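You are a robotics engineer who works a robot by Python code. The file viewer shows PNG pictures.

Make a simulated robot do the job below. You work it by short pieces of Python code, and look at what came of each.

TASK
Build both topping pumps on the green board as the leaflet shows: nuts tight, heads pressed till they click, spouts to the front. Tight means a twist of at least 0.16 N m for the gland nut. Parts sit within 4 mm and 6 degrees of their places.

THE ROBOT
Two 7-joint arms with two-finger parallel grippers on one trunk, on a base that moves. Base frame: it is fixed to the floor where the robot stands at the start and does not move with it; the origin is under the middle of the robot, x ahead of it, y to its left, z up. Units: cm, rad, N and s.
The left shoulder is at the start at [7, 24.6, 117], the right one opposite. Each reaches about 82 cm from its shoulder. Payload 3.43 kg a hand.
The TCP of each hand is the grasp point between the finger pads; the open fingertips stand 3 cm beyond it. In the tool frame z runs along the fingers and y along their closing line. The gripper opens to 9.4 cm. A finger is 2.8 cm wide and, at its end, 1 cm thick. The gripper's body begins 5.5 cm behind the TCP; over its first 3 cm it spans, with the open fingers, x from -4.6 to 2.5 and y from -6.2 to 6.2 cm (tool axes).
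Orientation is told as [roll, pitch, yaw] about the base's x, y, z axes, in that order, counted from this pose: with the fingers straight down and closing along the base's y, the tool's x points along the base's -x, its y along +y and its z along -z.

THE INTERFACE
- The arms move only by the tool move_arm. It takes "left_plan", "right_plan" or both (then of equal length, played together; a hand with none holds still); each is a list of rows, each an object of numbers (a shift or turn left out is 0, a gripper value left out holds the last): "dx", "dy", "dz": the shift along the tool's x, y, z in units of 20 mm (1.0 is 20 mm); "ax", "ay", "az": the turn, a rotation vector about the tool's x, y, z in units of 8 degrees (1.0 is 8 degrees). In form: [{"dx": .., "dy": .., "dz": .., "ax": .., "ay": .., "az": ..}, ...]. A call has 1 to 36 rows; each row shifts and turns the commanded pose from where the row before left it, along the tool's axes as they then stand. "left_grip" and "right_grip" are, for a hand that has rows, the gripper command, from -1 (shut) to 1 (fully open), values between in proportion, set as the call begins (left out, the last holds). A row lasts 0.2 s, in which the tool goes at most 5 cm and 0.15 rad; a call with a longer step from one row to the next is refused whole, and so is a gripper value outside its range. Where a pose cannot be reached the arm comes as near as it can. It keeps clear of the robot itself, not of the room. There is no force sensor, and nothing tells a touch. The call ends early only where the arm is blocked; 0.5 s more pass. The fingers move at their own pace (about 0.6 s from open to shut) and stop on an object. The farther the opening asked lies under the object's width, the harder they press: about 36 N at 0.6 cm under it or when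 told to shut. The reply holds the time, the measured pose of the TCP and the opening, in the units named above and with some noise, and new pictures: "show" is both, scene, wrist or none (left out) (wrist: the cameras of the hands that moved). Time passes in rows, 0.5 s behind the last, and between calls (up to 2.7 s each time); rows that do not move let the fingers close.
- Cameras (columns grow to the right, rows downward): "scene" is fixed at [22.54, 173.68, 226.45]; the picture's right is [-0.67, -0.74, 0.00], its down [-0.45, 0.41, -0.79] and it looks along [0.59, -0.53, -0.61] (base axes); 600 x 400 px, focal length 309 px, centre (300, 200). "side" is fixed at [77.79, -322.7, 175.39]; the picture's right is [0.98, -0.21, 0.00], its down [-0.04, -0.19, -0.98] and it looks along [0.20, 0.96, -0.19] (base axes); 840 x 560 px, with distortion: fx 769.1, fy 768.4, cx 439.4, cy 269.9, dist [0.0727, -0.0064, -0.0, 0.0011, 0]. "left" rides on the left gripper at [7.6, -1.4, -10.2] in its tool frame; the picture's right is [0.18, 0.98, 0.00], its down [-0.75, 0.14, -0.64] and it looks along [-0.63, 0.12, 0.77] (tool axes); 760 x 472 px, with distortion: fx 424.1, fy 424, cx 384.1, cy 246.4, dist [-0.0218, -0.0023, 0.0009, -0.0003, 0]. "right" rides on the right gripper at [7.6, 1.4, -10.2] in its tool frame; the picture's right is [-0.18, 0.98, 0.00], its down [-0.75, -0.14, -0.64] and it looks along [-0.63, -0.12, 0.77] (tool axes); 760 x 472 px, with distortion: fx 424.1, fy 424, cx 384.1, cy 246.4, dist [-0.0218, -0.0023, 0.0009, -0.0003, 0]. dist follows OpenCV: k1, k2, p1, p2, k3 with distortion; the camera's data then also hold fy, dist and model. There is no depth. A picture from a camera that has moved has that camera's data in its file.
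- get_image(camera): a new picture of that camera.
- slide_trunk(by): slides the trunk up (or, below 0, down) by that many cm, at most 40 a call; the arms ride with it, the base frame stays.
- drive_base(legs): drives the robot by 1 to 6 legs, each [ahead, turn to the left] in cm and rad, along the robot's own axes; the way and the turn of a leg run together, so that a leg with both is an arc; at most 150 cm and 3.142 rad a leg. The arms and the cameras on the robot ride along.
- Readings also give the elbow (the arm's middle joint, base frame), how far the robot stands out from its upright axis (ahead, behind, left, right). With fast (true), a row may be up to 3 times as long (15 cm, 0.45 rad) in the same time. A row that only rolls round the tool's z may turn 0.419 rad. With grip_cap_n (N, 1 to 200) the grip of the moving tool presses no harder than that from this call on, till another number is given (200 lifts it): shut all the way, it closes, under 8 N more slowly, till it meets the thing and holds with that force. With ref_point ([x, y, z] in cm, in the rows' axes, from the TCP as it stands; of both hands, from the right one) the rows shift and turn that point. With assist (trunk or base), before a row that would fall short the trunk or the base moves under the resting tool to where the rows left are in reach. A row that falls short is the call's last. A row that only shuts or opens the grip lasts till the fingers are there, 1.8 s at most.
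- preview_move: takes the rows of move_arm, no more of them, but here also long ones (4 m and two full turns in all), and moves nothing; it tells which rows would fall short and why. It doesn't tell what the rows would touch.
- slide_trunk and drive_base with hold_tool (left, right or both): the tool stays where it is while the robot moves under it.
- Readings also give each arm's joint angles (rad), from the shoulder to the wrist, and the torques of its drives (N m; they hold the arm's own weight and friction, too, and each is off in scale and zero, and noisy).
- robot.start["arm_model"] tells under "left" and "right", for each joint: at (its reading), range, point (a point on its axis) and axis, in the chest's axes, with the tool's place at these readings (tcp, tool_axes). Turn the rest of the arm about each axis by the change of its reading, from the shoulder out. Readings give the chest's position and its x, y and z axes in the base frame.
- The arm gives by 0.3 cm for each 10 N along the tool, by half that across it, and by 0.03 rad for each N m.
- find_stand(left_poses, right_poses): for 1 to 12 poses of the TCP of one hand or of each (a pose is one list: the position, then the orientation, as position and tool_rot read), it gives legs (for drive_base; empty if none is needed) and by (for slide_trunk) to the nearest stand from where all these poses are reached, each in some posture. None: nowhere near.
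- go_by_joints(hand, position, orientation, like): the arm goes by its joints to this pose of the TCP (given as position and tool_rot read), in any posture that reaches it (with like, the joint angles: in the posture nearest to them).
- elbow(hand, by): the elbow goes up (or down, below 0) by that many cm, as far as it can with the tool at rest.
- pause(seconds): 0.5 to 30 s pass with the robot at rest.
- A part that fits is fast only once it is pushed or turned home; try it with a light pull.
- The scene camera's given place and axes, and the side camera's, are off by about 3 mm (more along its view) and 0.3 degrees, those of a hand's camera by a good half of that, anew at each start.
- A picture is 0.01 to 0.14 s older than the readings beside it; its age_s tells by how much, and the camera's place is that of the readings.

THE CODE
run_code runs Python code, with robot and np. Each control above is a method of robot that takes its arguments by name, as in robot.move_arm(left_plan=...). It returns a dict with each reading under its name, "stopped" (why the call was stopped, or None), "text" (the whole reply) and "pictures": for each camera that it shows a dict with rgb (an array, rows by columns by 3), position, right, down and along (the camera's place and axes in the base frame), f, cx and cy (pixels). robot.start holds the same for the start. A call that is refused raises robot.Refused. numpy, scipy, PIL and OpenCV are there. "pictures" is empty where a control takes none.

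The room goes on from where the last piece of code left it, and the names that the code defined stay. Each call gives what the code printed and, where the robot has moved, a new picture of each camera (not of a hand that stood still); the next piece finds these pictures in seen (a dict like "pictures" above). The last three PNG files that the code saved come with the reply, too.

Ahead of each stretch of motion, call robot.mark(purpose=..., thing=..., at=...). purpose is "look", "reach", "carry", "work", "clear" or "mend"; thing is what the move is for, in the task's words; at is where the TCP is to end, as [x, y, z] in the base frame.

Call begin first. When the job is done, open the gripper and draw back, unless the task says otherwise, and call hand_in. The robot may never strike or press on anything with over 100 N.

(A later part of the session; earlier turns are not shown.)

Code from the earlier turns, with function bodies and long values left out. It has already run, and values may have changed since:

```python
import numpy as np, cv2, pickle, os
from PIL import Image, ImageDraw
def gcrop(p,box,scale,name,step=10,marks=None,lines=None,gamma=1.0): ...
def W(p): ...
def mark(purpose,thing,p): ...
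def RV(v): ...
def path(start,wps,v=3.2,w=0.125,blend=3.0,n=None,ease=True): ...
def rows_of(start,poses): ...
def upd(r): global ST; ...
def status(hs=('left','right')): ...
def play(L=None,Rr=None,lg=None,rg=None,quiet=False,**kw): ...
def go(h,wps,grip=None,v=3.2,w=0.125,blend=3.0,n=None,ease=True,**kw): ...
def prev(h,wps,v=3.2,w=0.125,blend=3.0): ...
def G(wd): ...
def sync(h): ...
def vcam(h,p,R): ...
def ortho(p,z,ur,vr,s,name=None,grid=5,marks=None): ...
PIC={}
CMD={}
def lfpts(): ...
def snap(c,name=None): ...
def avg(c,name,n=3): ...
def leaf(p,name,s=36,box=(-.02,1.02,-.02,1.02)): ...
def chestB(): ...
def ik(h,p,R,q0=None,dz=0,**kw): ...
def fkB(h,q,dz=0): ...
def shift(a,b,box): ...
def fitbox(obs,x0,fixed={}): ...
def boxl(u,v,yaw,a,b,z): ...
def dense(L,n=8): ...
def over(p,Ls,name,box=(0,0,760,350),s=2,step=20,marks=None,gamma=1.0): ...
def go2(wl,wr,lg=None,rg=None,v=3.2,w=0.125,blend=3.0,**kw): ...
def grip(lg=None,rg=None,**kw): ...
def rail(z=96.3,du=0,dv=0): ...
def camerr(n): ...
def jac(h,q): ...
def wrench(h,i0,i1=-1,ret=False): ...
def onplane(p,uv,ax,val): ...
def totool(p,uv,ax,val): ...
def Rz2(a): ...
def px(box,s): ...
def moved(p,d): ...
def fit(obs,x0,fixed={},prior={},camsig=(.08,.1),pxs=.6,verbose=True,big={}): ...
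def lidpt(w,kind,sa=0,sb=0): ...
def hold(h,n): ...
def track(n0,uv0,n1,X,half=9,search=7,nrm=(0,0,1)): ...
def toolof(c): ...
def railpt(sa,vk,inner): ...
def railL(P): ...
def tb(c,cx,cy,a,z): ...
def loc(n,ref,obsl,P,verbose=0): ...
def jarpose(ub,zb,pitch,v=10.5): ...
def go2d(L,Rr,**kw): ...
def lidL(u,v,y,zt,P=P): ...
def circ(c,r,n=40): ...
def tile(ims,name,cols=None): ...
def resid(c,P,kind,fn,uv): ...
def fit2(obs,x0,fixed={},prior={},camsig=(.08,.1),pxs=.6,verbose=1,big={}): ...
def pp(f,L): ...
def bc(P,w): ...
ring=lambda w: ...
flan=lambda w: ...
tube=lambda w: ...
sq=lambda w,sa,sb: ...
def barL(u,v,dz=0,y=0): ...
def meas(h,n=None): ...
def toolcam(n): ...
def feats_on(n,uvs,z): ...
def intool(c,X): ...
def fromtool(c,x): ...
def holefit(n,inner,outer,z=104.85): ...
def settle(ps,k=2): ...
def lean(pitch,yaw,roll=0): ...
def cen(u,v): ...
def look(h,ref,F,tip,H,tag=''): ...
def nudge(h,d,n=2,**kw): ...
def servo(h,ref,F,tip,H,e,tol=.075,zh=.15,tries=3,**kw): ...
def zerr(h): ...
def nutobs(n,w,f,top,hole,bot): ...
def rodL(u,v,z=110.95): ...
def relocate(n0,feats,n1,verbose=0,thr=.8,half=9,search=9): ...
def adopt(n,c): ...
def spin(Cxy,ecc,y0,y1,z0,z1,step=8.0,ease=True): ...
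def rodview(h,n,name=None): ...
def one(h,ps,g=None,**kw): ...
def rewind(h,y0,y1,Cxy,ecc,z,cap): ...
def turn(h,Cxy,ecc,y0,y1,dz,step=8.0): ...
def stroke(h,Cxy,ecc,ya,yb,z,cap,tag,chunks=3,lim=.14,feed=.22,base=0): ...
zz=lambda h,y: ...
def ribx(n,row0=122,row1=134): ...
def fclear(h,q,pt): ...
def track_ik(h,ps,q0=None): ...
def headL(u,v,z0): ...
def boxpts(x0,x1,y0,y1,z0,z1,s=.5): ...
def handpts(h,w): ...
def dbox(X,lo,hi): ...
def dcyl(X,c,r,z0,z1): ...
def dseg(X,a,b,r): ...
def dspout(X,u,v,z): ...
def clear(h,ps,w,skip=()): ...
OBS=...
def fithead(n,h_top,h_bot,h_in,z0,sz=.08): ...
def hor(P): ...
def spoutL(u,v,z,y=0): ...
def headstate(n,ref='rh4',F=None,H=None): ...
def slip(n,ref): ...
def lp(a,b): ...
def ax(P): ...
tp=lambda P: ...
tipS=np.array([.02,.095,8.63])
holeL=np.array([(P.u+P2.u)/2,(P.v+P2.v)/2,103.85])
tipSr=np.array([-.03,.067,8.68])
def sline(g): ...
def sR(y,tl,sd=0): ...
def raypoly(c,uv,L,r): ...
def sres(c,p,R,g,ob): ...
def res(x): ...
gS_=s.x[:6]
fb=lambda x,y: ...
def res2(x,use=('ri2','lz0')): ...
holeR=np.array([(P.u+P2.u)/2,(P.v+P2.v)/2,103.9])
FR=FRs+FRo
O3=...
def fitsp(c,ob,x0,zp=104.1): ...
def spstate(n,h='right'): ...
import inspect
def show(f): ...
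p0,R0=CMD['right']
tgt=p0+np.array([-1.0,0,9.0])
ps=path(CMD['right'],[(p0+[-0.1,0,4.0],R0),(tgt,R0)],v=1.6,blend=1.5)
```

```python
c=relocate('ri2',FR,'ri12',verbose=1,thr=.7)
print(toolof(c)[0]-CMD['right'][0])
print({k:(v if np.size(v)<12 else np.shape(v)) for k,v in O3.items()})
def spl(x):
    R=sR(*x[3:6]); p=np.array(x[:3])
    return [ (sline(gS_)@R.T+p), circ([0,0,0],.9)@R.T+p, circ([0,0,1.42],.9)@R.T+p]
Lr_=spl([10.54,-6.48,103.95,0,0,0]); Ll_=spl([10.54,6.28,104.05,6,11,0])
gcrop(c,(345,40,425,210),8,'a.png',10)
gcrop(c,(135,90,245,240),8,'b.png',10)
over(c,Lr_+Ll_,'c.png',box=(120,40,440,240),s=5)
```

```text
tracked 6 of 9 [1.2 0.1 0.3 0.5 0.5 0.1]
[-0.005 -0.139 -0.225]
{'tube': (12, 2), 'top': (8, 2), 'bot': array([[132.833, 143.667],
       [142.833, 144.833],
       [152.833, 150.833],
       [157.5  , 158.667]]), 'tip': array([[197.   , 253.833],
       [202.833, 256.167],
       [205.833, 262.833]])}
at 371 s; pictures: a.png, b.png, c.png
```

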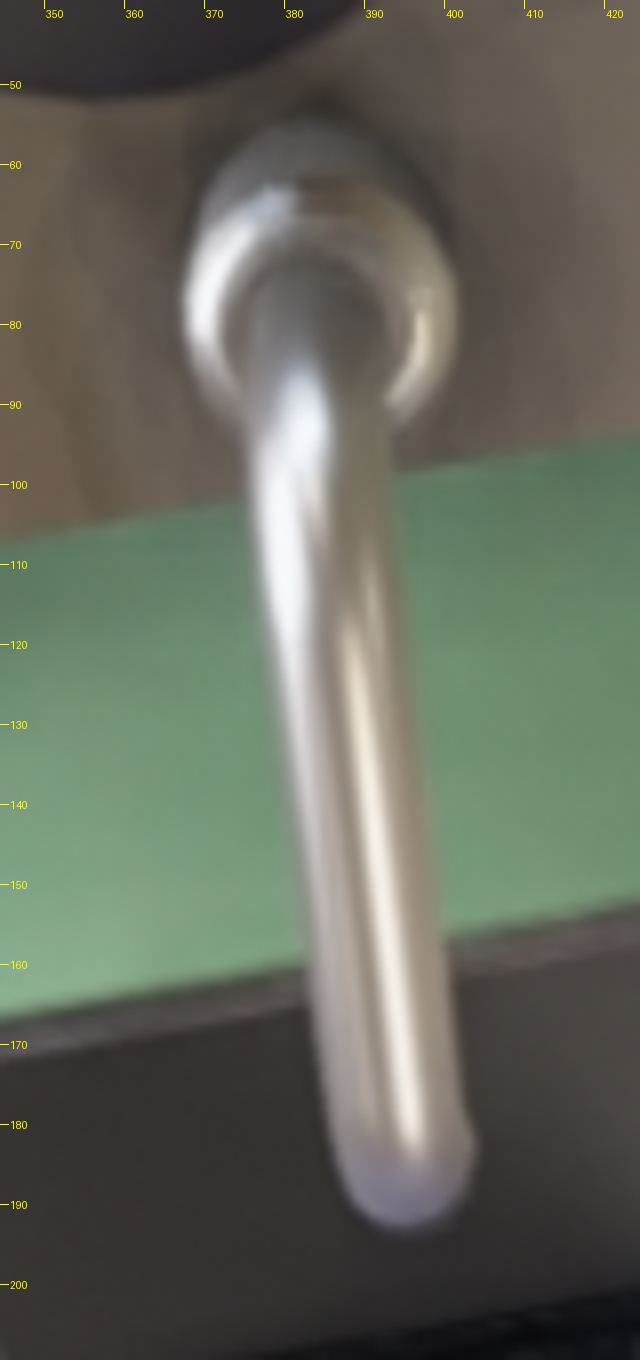

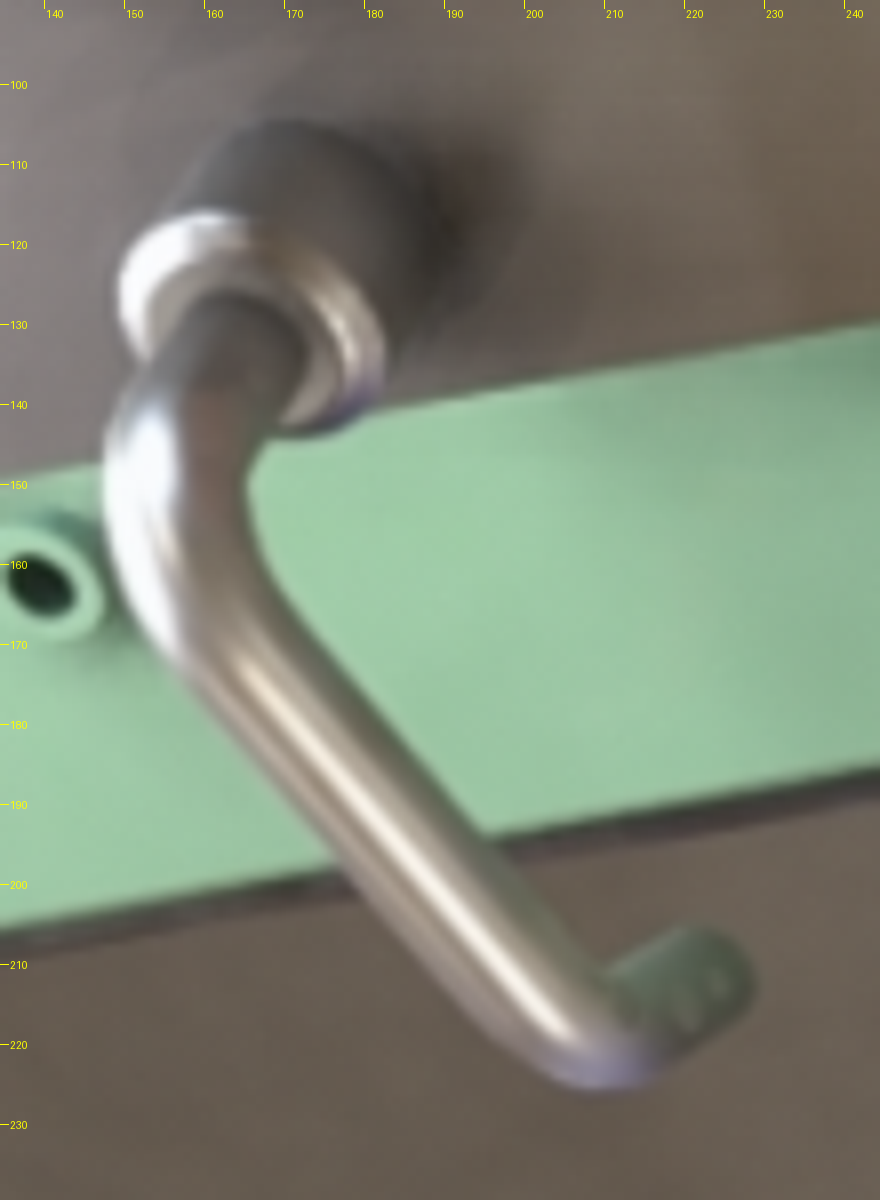

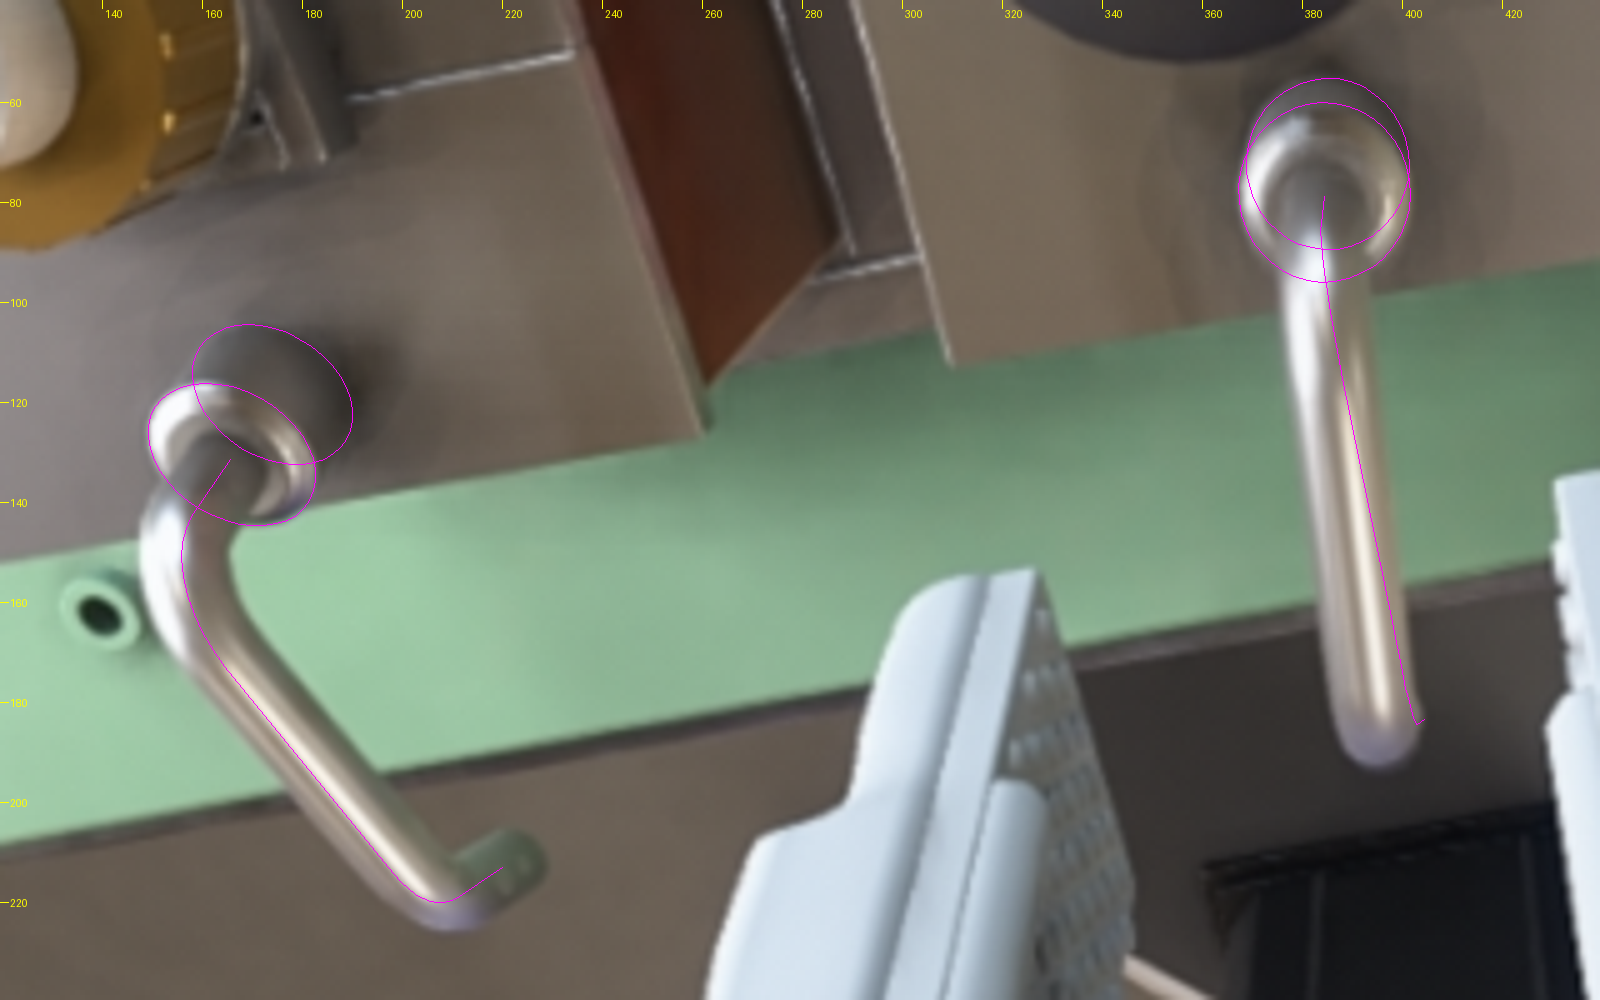

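```python
fa=px((345,40,425,210),8); fb=px((135,90,245,240),8)
obR=dict(tube=pp(fa,[(247,450),(255,560),(272,680),(290,820),(305,950),(320,1090),(335,1170),(395,480),(412,600),(428,750),(445,920),(462,1090),(400,1228),(360,1213)]),
         top=pp(fa,[(185,300),(195,240),(240,196),(320,176),(400,200),(445,255),(457,310),(440,380),(200,380)]),
         bot=pp(fa,[(205,200),(245,145),(315,120),(385,145),(430,200)]))
obL=dict(tube=pp(fb,[(104,480),(112,560),(150,640),(230,740),(330,860),(440,985),(520,1060),(600,1090),(248,490),(275,575),(370,700),(480,830),(575,940),(660,945),(690,1052)]),
         top=pp(fb,[(119,290),(140,235),(205,211),(290,232),(360,290),(385,365),(360,420),(300,438),(135,345)]),
         bot=pp(fb,[(215,150),(280,120),(360,140),(425,200)]),
         tip=pp(fb,[(700,925),(745,948),(757,990)]))
xR=fitsp(c,obR,[10.54,-6.48,103.95,0,0,0],zp=103.95)
xL=fitsp(c,obL,[10.54,6.28,104.05,6,11,0],zp=104.05)
over(c,spl(xR)+spl(xL),'c.png',box=(120,40,440,240),s=5)
sd=PIC['sdO']
bx=(218,255,268,305)
ims=[]
for n in ['sdM','sdN','sdO']:
    gcrop(PIC[n],bx,12,'t.png',10); ims.append(Image.open('t.png').copy())
tile(ims,'b.png')
```

```text
u v z yaw tilt side [ 10.564  -6.444 103.951  -5.192   2.096   1.003] [0.026 0.018 0.08  0.356 1.059 0.434] 1.3107834214803393
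u v z yaw tilt side [ 10.528   6.314 103.965   8.165  10.882  -0.207] [0.03  0.05  0.084 0.477 0.724 0.557] 1.3953794530090076
at 371 s; pictures: c.png, t.png, b.png
```

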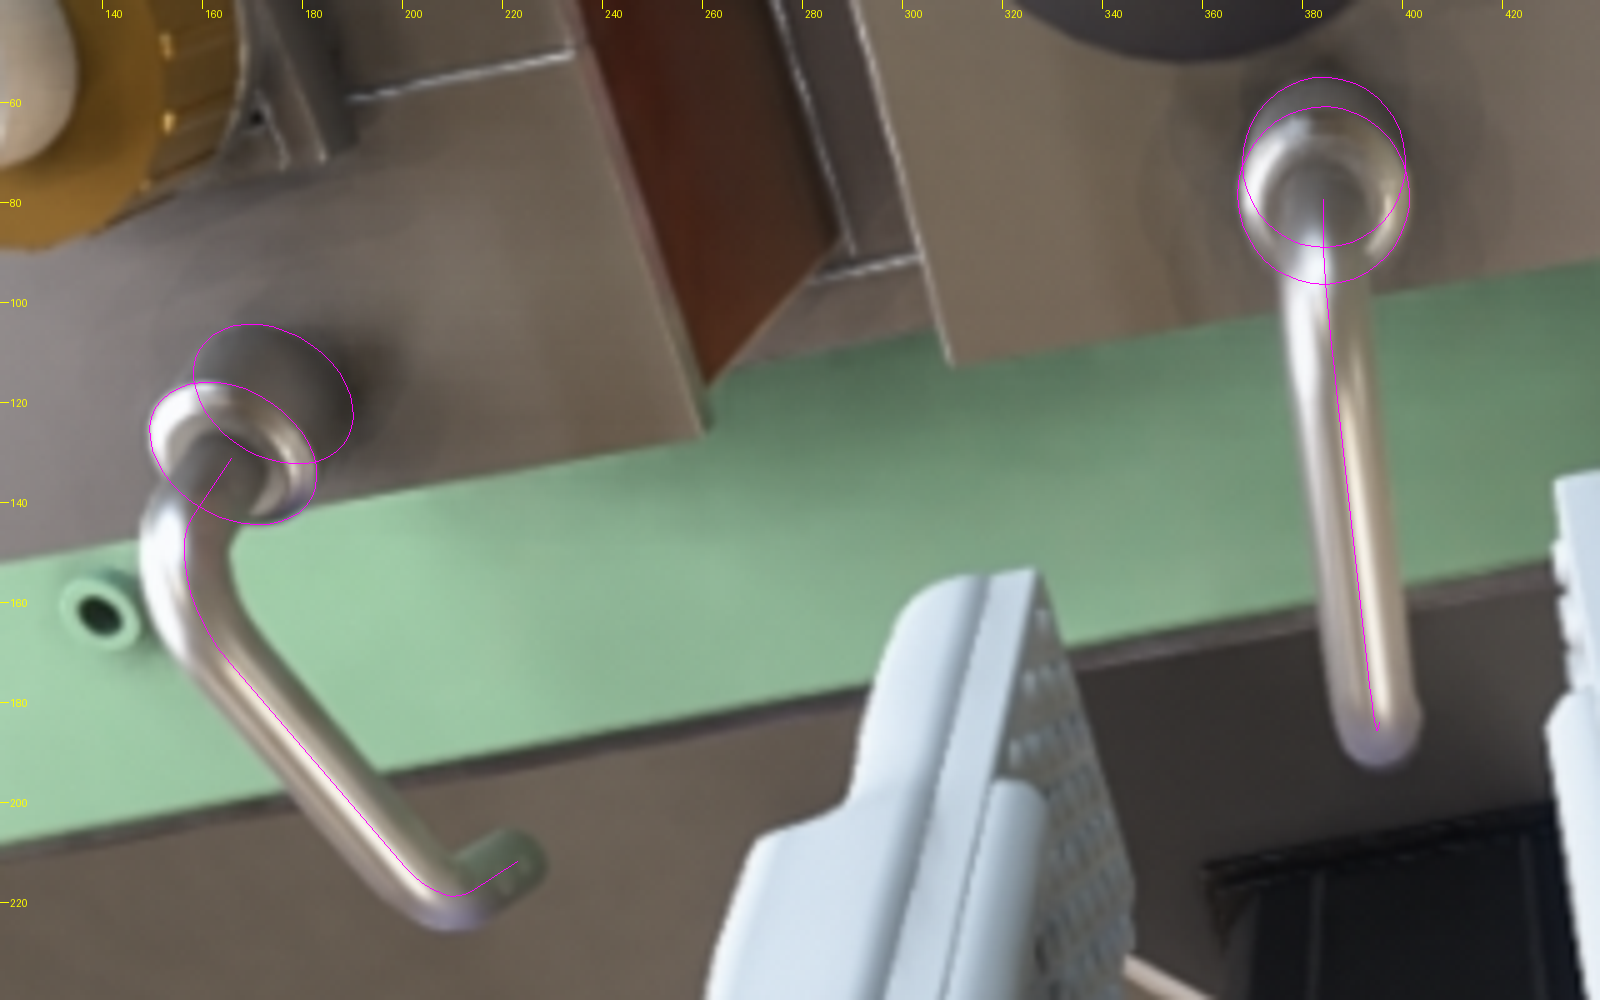

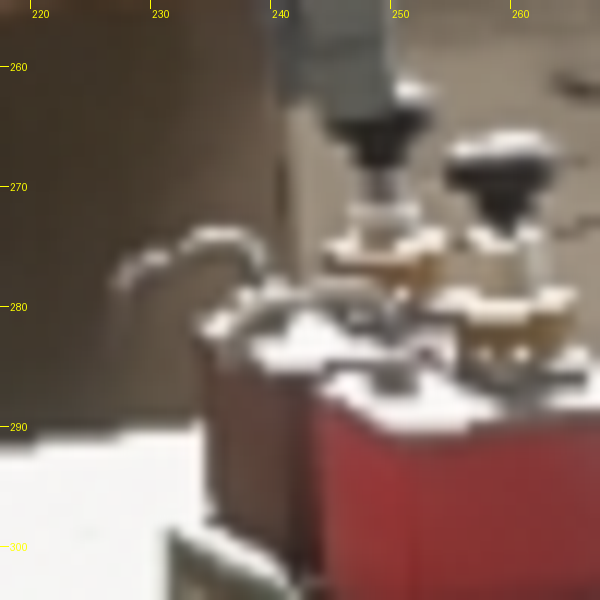

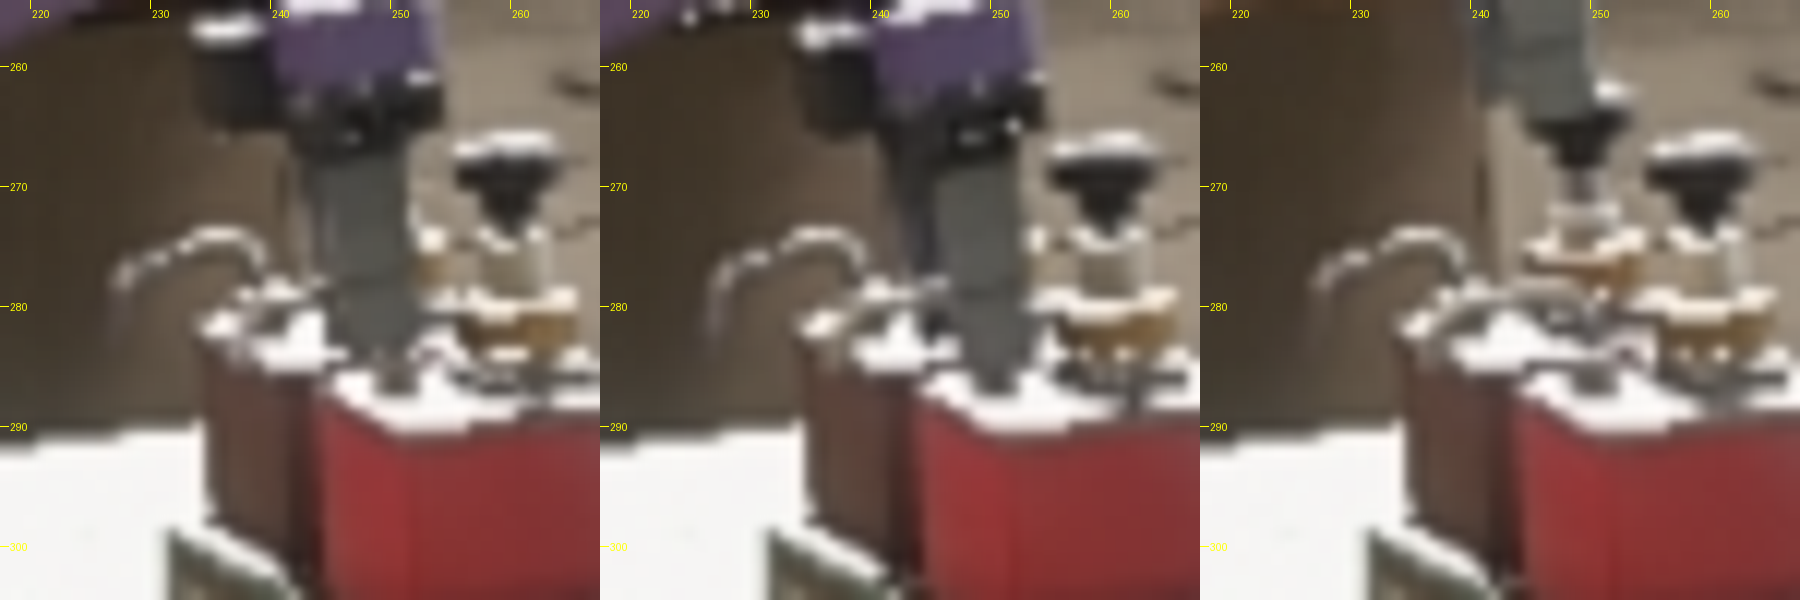

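```python
r=robot.pause(seconds=10); 
try: upd(r)
except Exception as e: print('upd',e)
avg('right','ri13',4)
a,b=PIC['ri12'],PIC['ri13']
for nm,bx in dict(Rtip=(378,165,412,200),Rsl=(362,52,406,100),Ltip=(190,195,235,232),Lsl=(145,100,192,148),ring=(535,65,572,98),lidR=(295,90,330,120),headL=(40,80,110,130)).items():
    print(nm,shift(a,b,bx))
gcrop(b,(280,0,500,130),7,'a.png',10)
gcrop(b,(80,30,290,170),7,'b.png',10)
```

```text
Rtip [-4.751  2.876]
Rsl [0.185 5.035]
Ltip [0.249 0.041]
Lsl [-0.13  0.05]
ring [-0.001 -0.102]
lidR [-0.123 -0.043]
headL [-0.312  0.135]
at 383 s; pictures: scene, side, a.png, b.png
```

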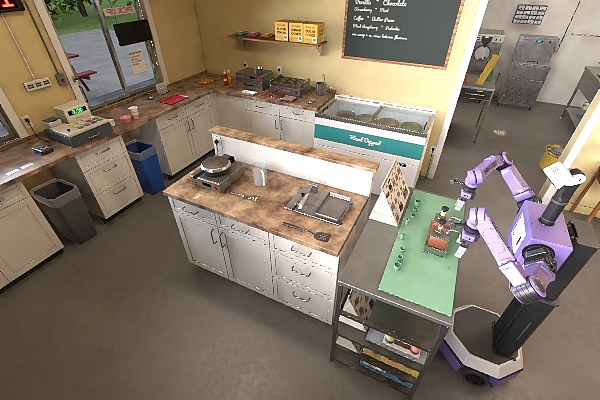

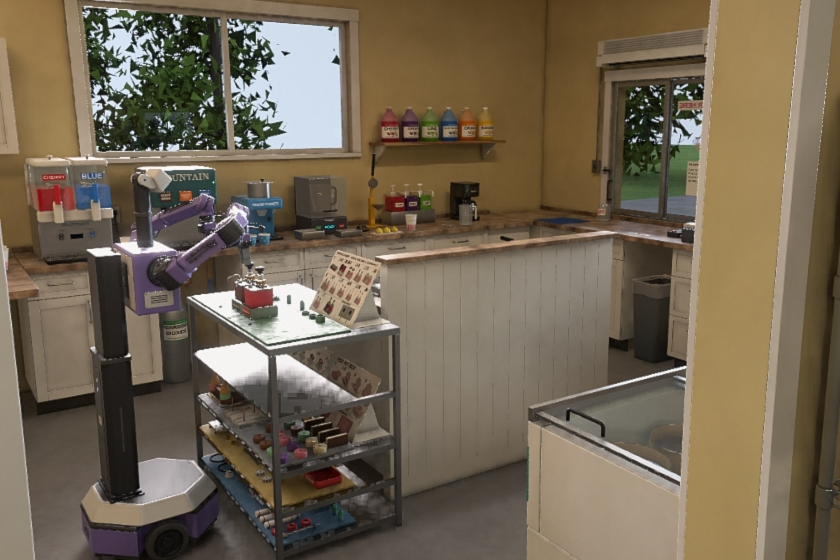

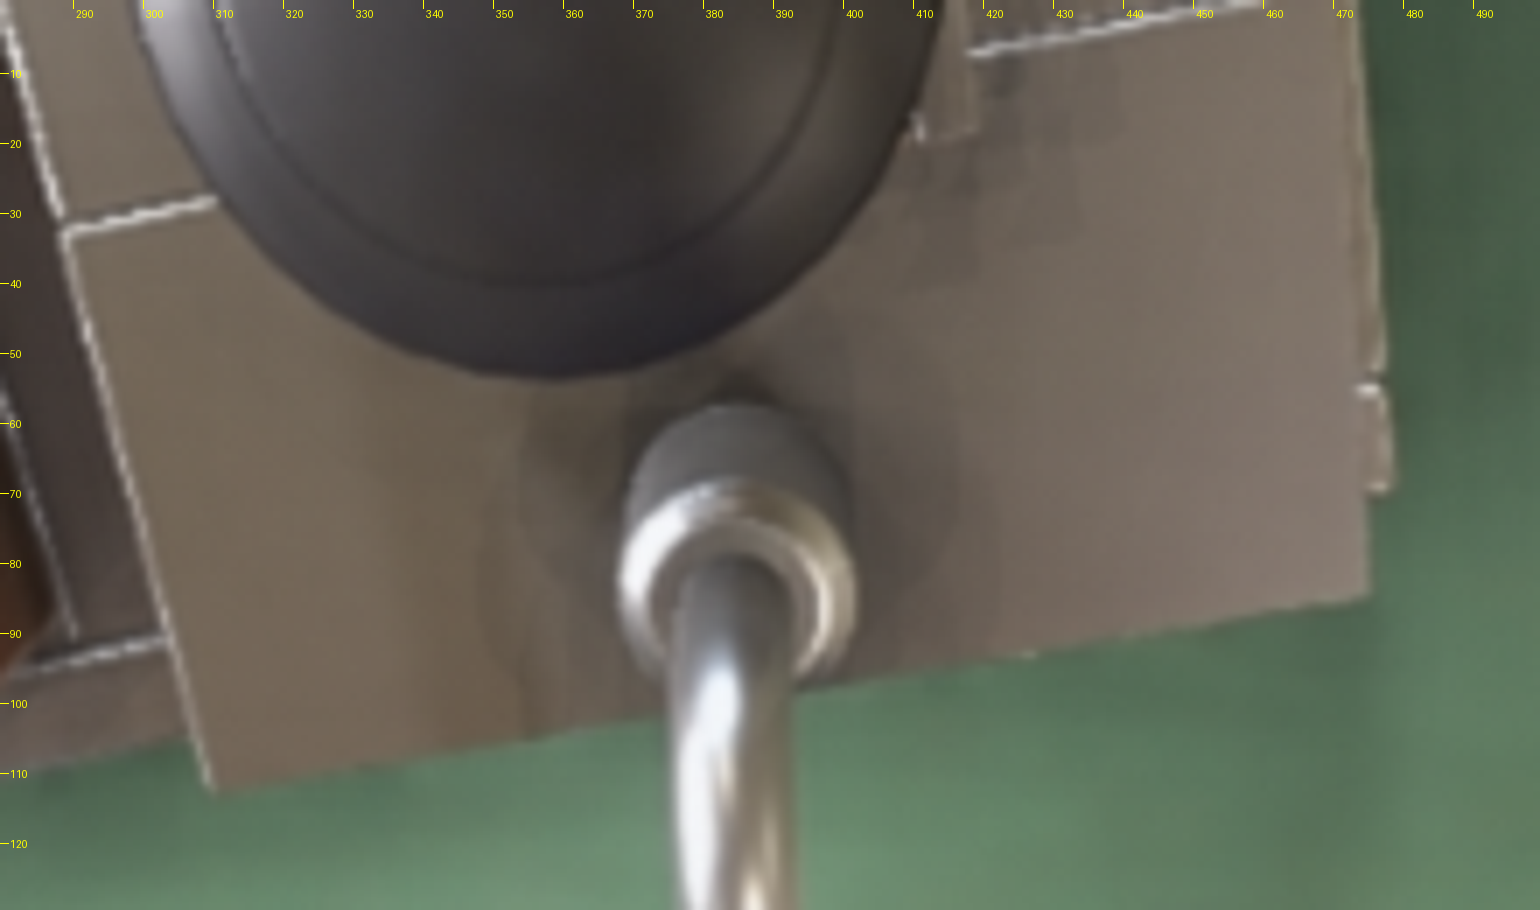

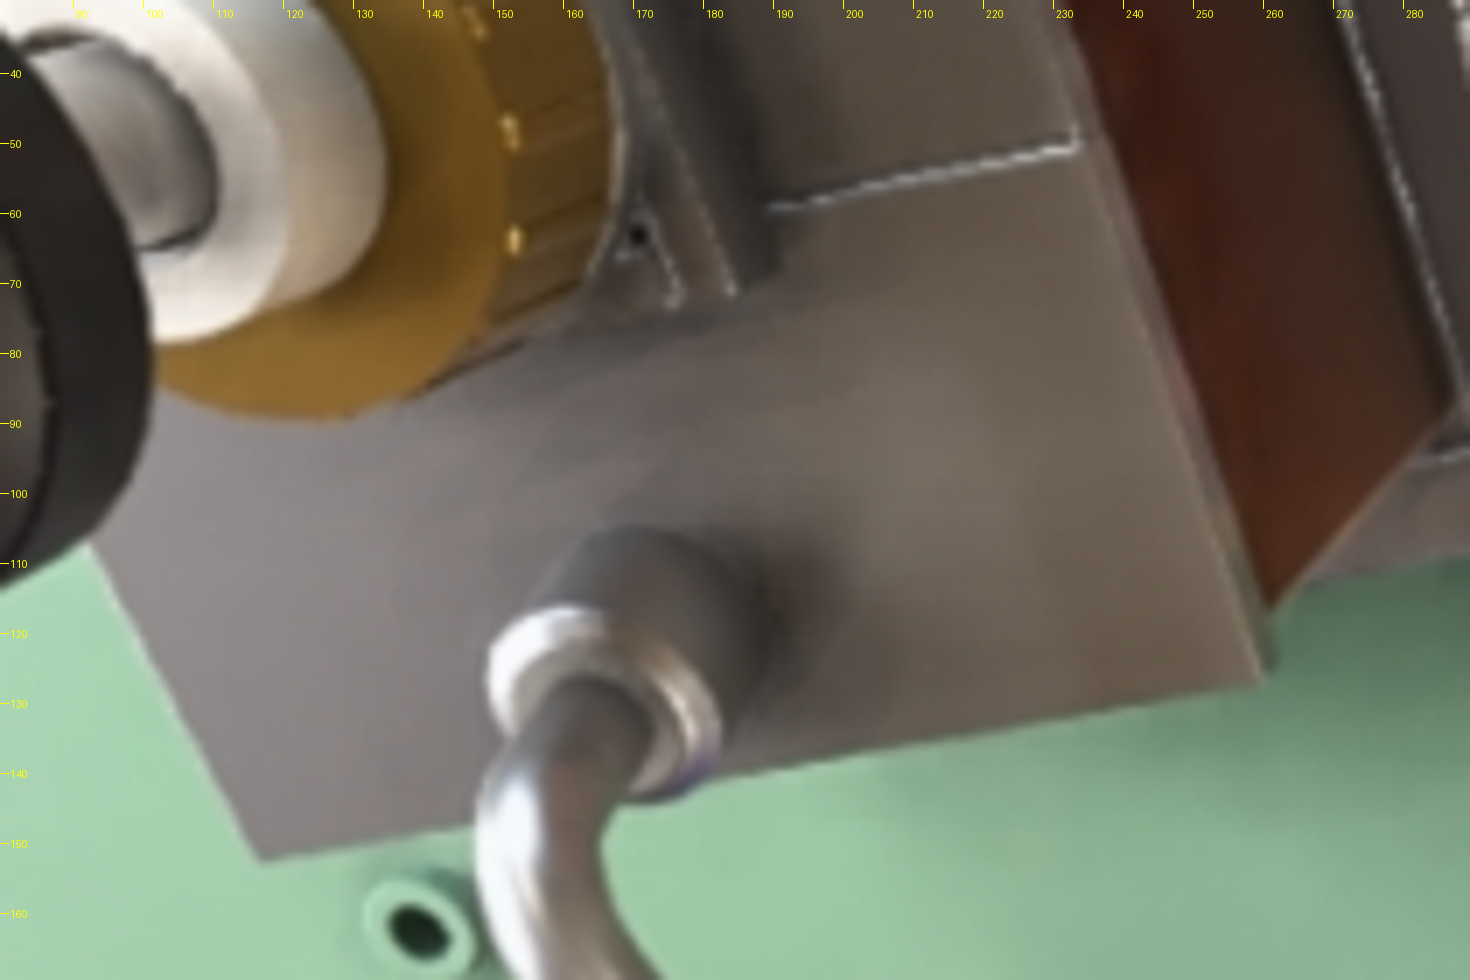

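```python
print(list(PIC.keys()))
import os,glob
print(sorted(glob.glob('*.png'),key=os.path.getmtime))
```

```text
['sc0', 'ri0', 'le0', 'si0', 'le1', 'ri1', 'lf1', 'lf2', 'le2', 'jl', 'jr', 'jl2', 'jr2', 'jl3', 'jr3', 'jl4', 'jr4', 'jl5', 'jr5', 'jl6', 'jr6', 'jl7', 'lr1', 'jl8', 'lr2', 'sd1', 'jl9', 'lr3', 'jl10', 'jl11', 'jl12', 'll1', 'lr4', 'll2', 'lr5', 'll3', 'lr6', 'll4', 'br1', 'll5', 'br2', 'br2T', 'll6', 'br3', 'br3T', 'bl1', 'br4', 'bl2', 'br5', 'bl2T', 'br6', 'br7', 'br8', 'br9', 'le0c', 'bl4', 'ar1', 'bl5', 'ar2', 'bl6', 'ar3', 'al1', 'ar4', 'ar5', 'al2', 'sr1', 'al3', 'sr2', 'al4', 'sr3', 'al5', 'sr4', 'al6', 'sl1', 'sr5', 'sl2', 'sr6', 't1', 't2', 'sr7', 'sr8', 'sl3', 'pr1', 'pr2', 't3', 't4', 'sl4', 'pr3', 'sl5', 'pl1', 'pr4', 'pl2', 't5', 't6', 't7', 't8', 'pr5', 'pl3', 'pr6', 'pl4', 'nr1', 'nr2', 't9', 't10', 'nr2T', 'pl5', 'nr3', 'nr3T', 'pl6', 'nl1', 'nr4', 'nl2', 't11', 'nl2T', 'nr5', 't12', 't13', 'nl3', 'nl3T', 't14', 't15', 'sc0r', 'sc1r', 'sc2r', 'sc3r', 'sc4r0', 'sc4r1', 'sc4r2', 'sc5ra', 'sc5r0', 'sc5r1', 'sc5r2', 'sc5r2T', 'sd2', 'sc6ra', 'sc6r0', 's0', 'sd0', 'n0', 'n1', 'n2', 'n3', 'ln0', 'rc0', 'ln0T', 'ln1', 'rc1', 'ln2', 'rc2', 'm0', 'm10', 'm11', 'm2a', 'm20', 'm21', 'm3a', 'm30', 'm31', 'm32', 'm4a', 'm40', 'm41', 'lt0', 'rc2T', 'lc0', 'rr0', 'sc1', 'lc1', 'rr1', 'lc2', 'rr2', 'lr0', 'rh0', 'lr0T', 'rh1', 'rh1T', 'rh2', 'lc3', 'rh3', 'lc4', 'lr3b', 'lr4b', 'lr5b', 'rh3T', 'ls0', 'rh4', 'ls1', 'rh5', 'ls2', 'rh6', 'rh70', 'rh71', 'rh72', 'rh73', 'sdA', 'rh8', 'sdB', 'scB', 'rh9', 'ls3', 'sdC', 'rb0', 'ls4', 'rb1', 'rb1T', 'rb2', 'rb3', 'rb4', 'rb5', 'rb6', 'sdD', 'rb7', 'sdE', 'scE', 'rb8', 'ls5', 'li0', 'rs0', 'li1', 'rs1', 'li2', 'rs2', 'li3', 'rs3', 'li4', 'sdF', 'li5', 'sdG', 'ri2', 'lz0', 'sdH', 'ri3', 'sdI', 'ri4', 'ri5', 'ri6',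 'sdJ', 'ri7', 'sdK', 'ri8', 'sdL', 'ri9', 'ri10', 'sdM', 'ri11', 'sdN', 'ri12', 'sdO', 'ri13']
['leafzoom.png', 'leafzoom2.png', 'c.png', 't.png', 'a.png', 'b.png']
at 383 s; pictures: none, as the robot has not moved
```

View /leafzoom.png

```text
The path /leafzoom.png does not exist. Please provide a valid path.
```

```python
print(os.getcwd())
for n,f in zip(['lf1','lf2'],['a.png','b.png']):
    Image.fromarray(PIC[n]['rgb']).resize((1900,1180),Image.BICUBIC).save(f)
im=Image.open('leafzoom2.png'); print(im.size); im.thumbnail((1900,1900)); im.save('c.png')
```

```text
/workdir/runs/start0
(1980, 618)
at 383 s; pictures: a.png, b.png, c.png
```

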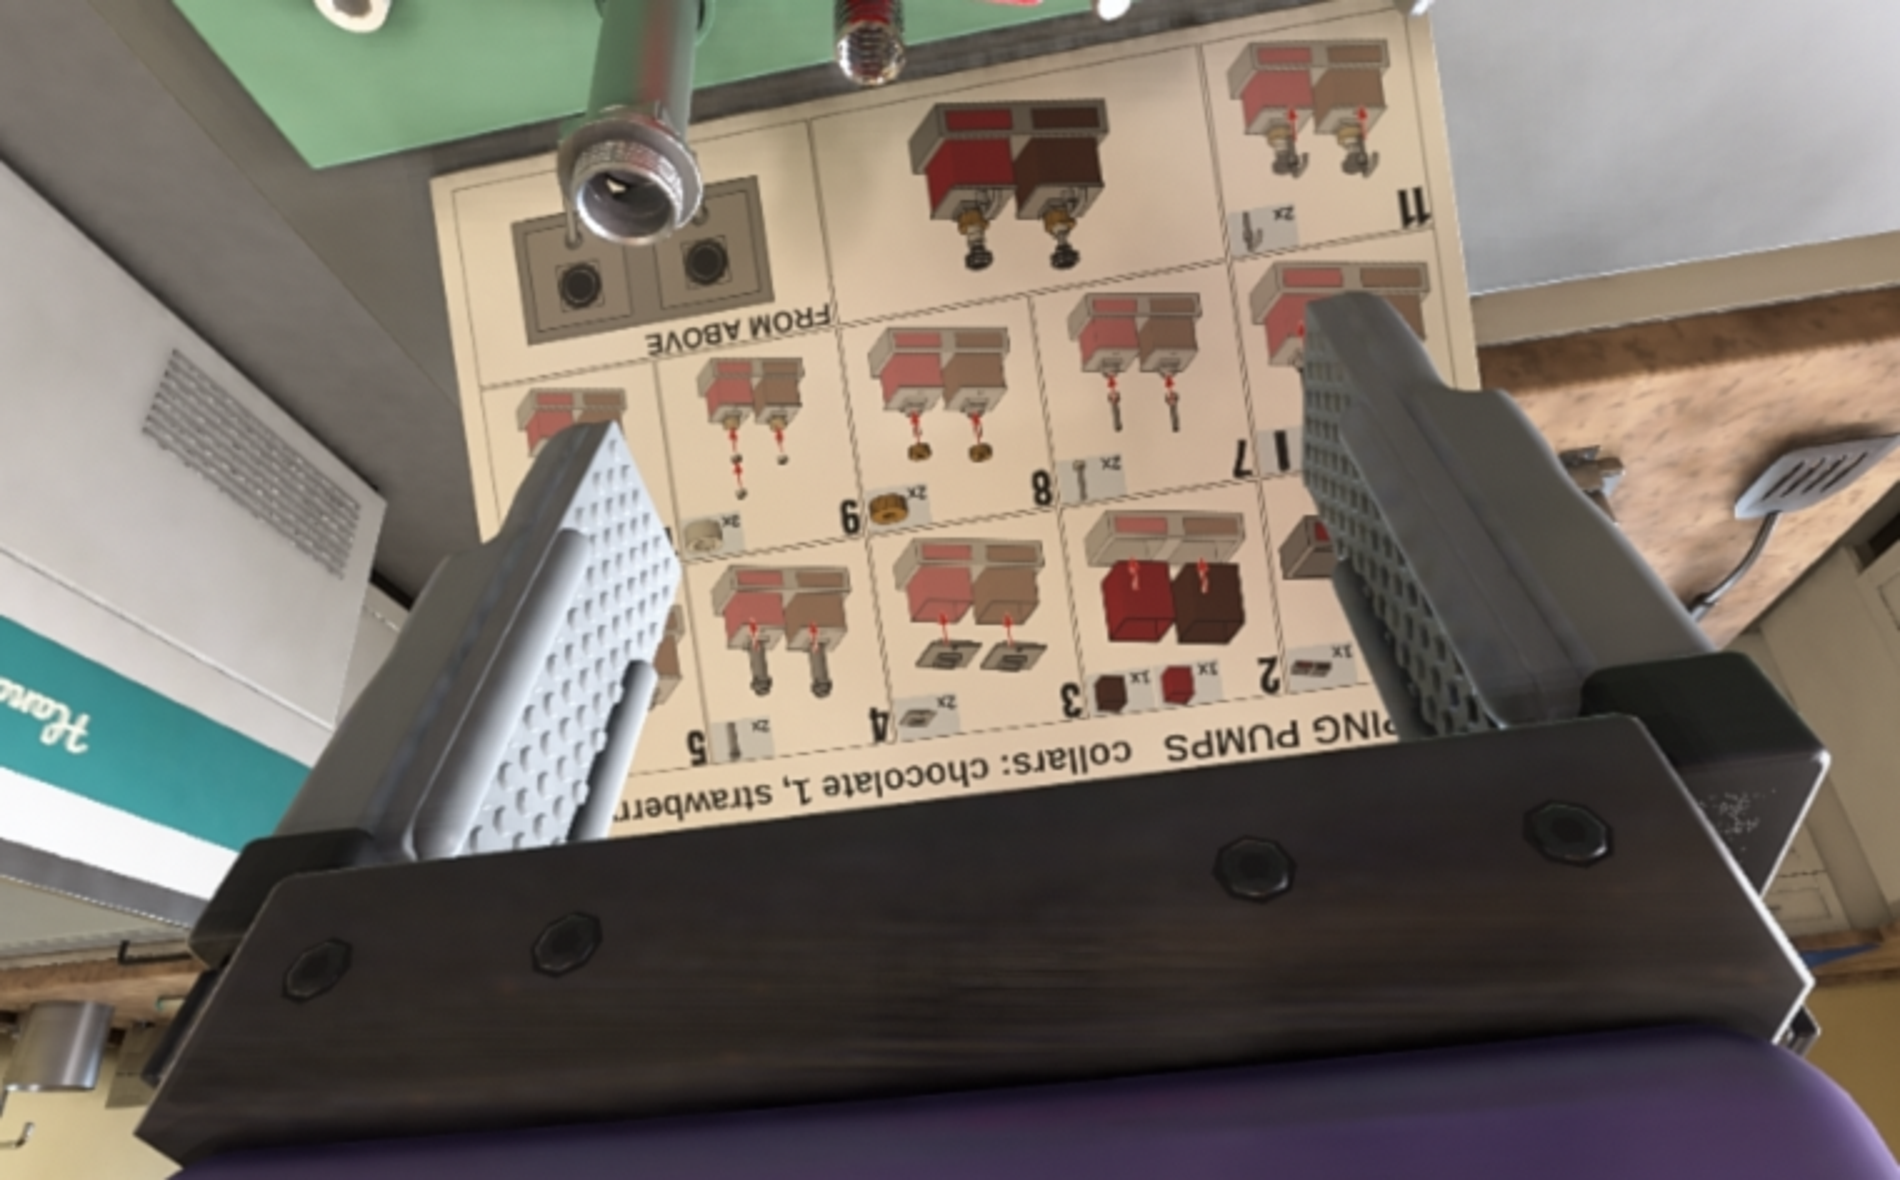

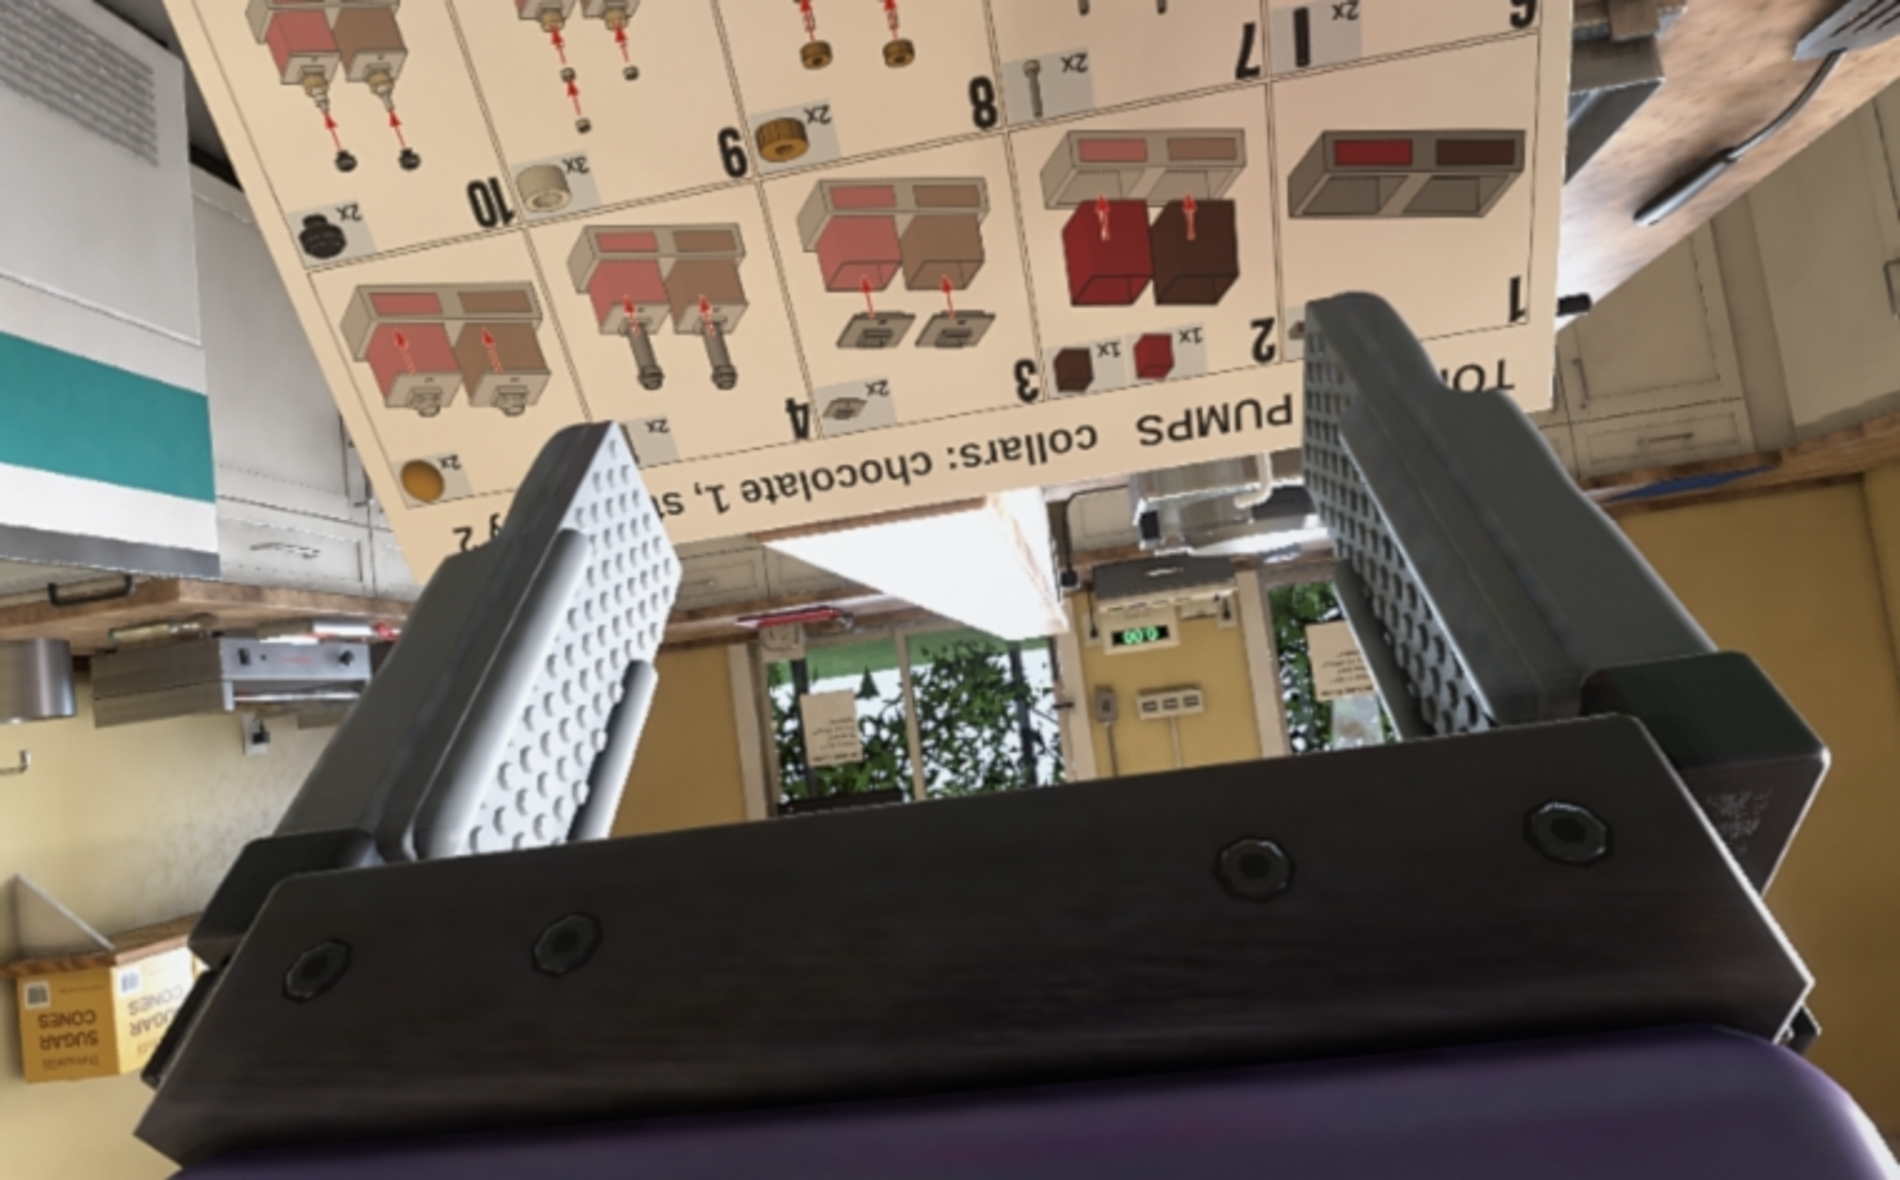

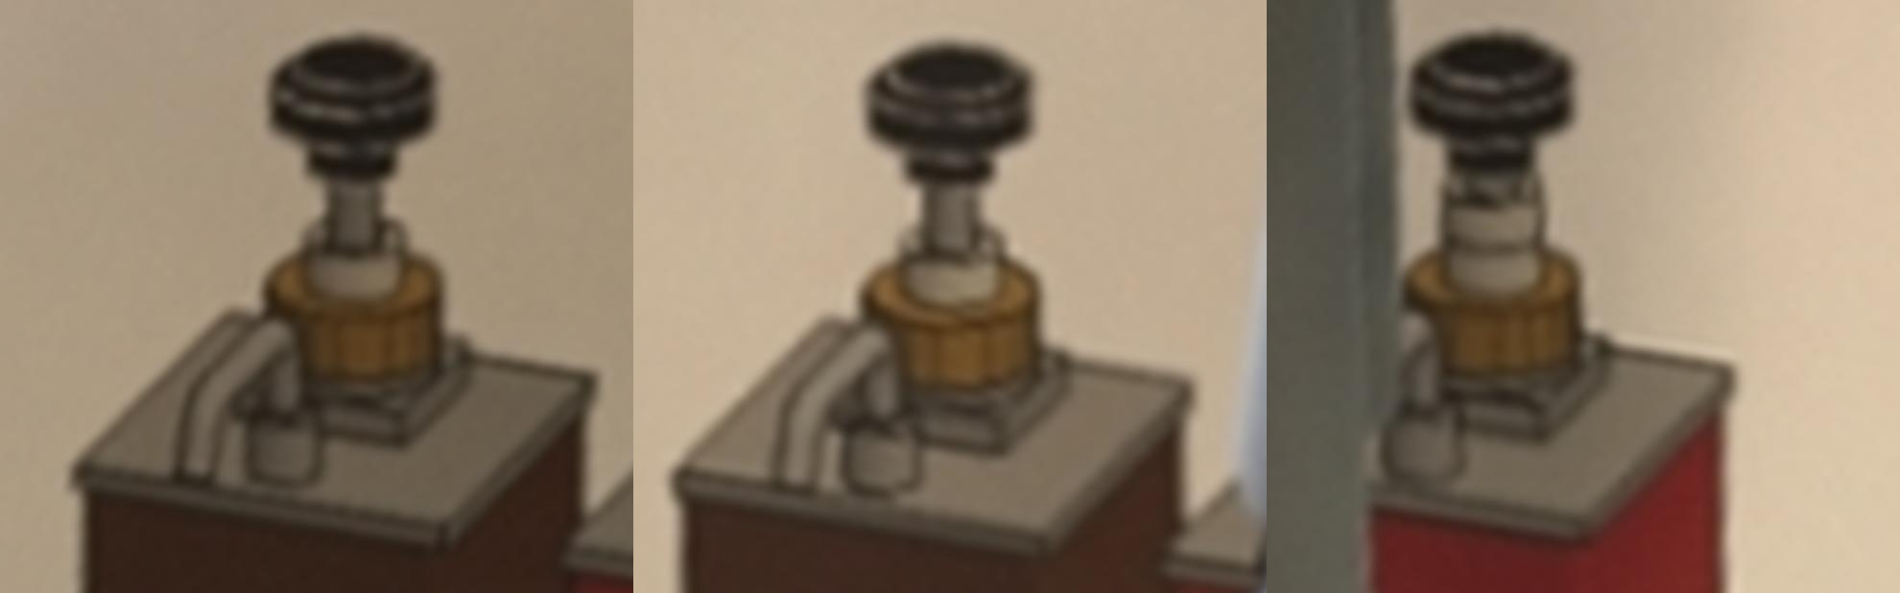

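```python
ims=[]
for n in ['li0','li1','rs1','rs2','rs3','ri2']:
    ims.append(Image.fromarray(PIC[n]['rgb']).crop((60,0,700,340)))
tile(ims,'a.png',cols=2)
Image.open('a.png').resize((1920,1530),Image.BICUBIC).save('a.png')
im=Image.open('leafzoom.png'); print(im.size); im.thumbnail((1900,1900)); im.save('b.png')
```

```text
(2046, 618)
at 383 s; pictures: a.png, b.png
```

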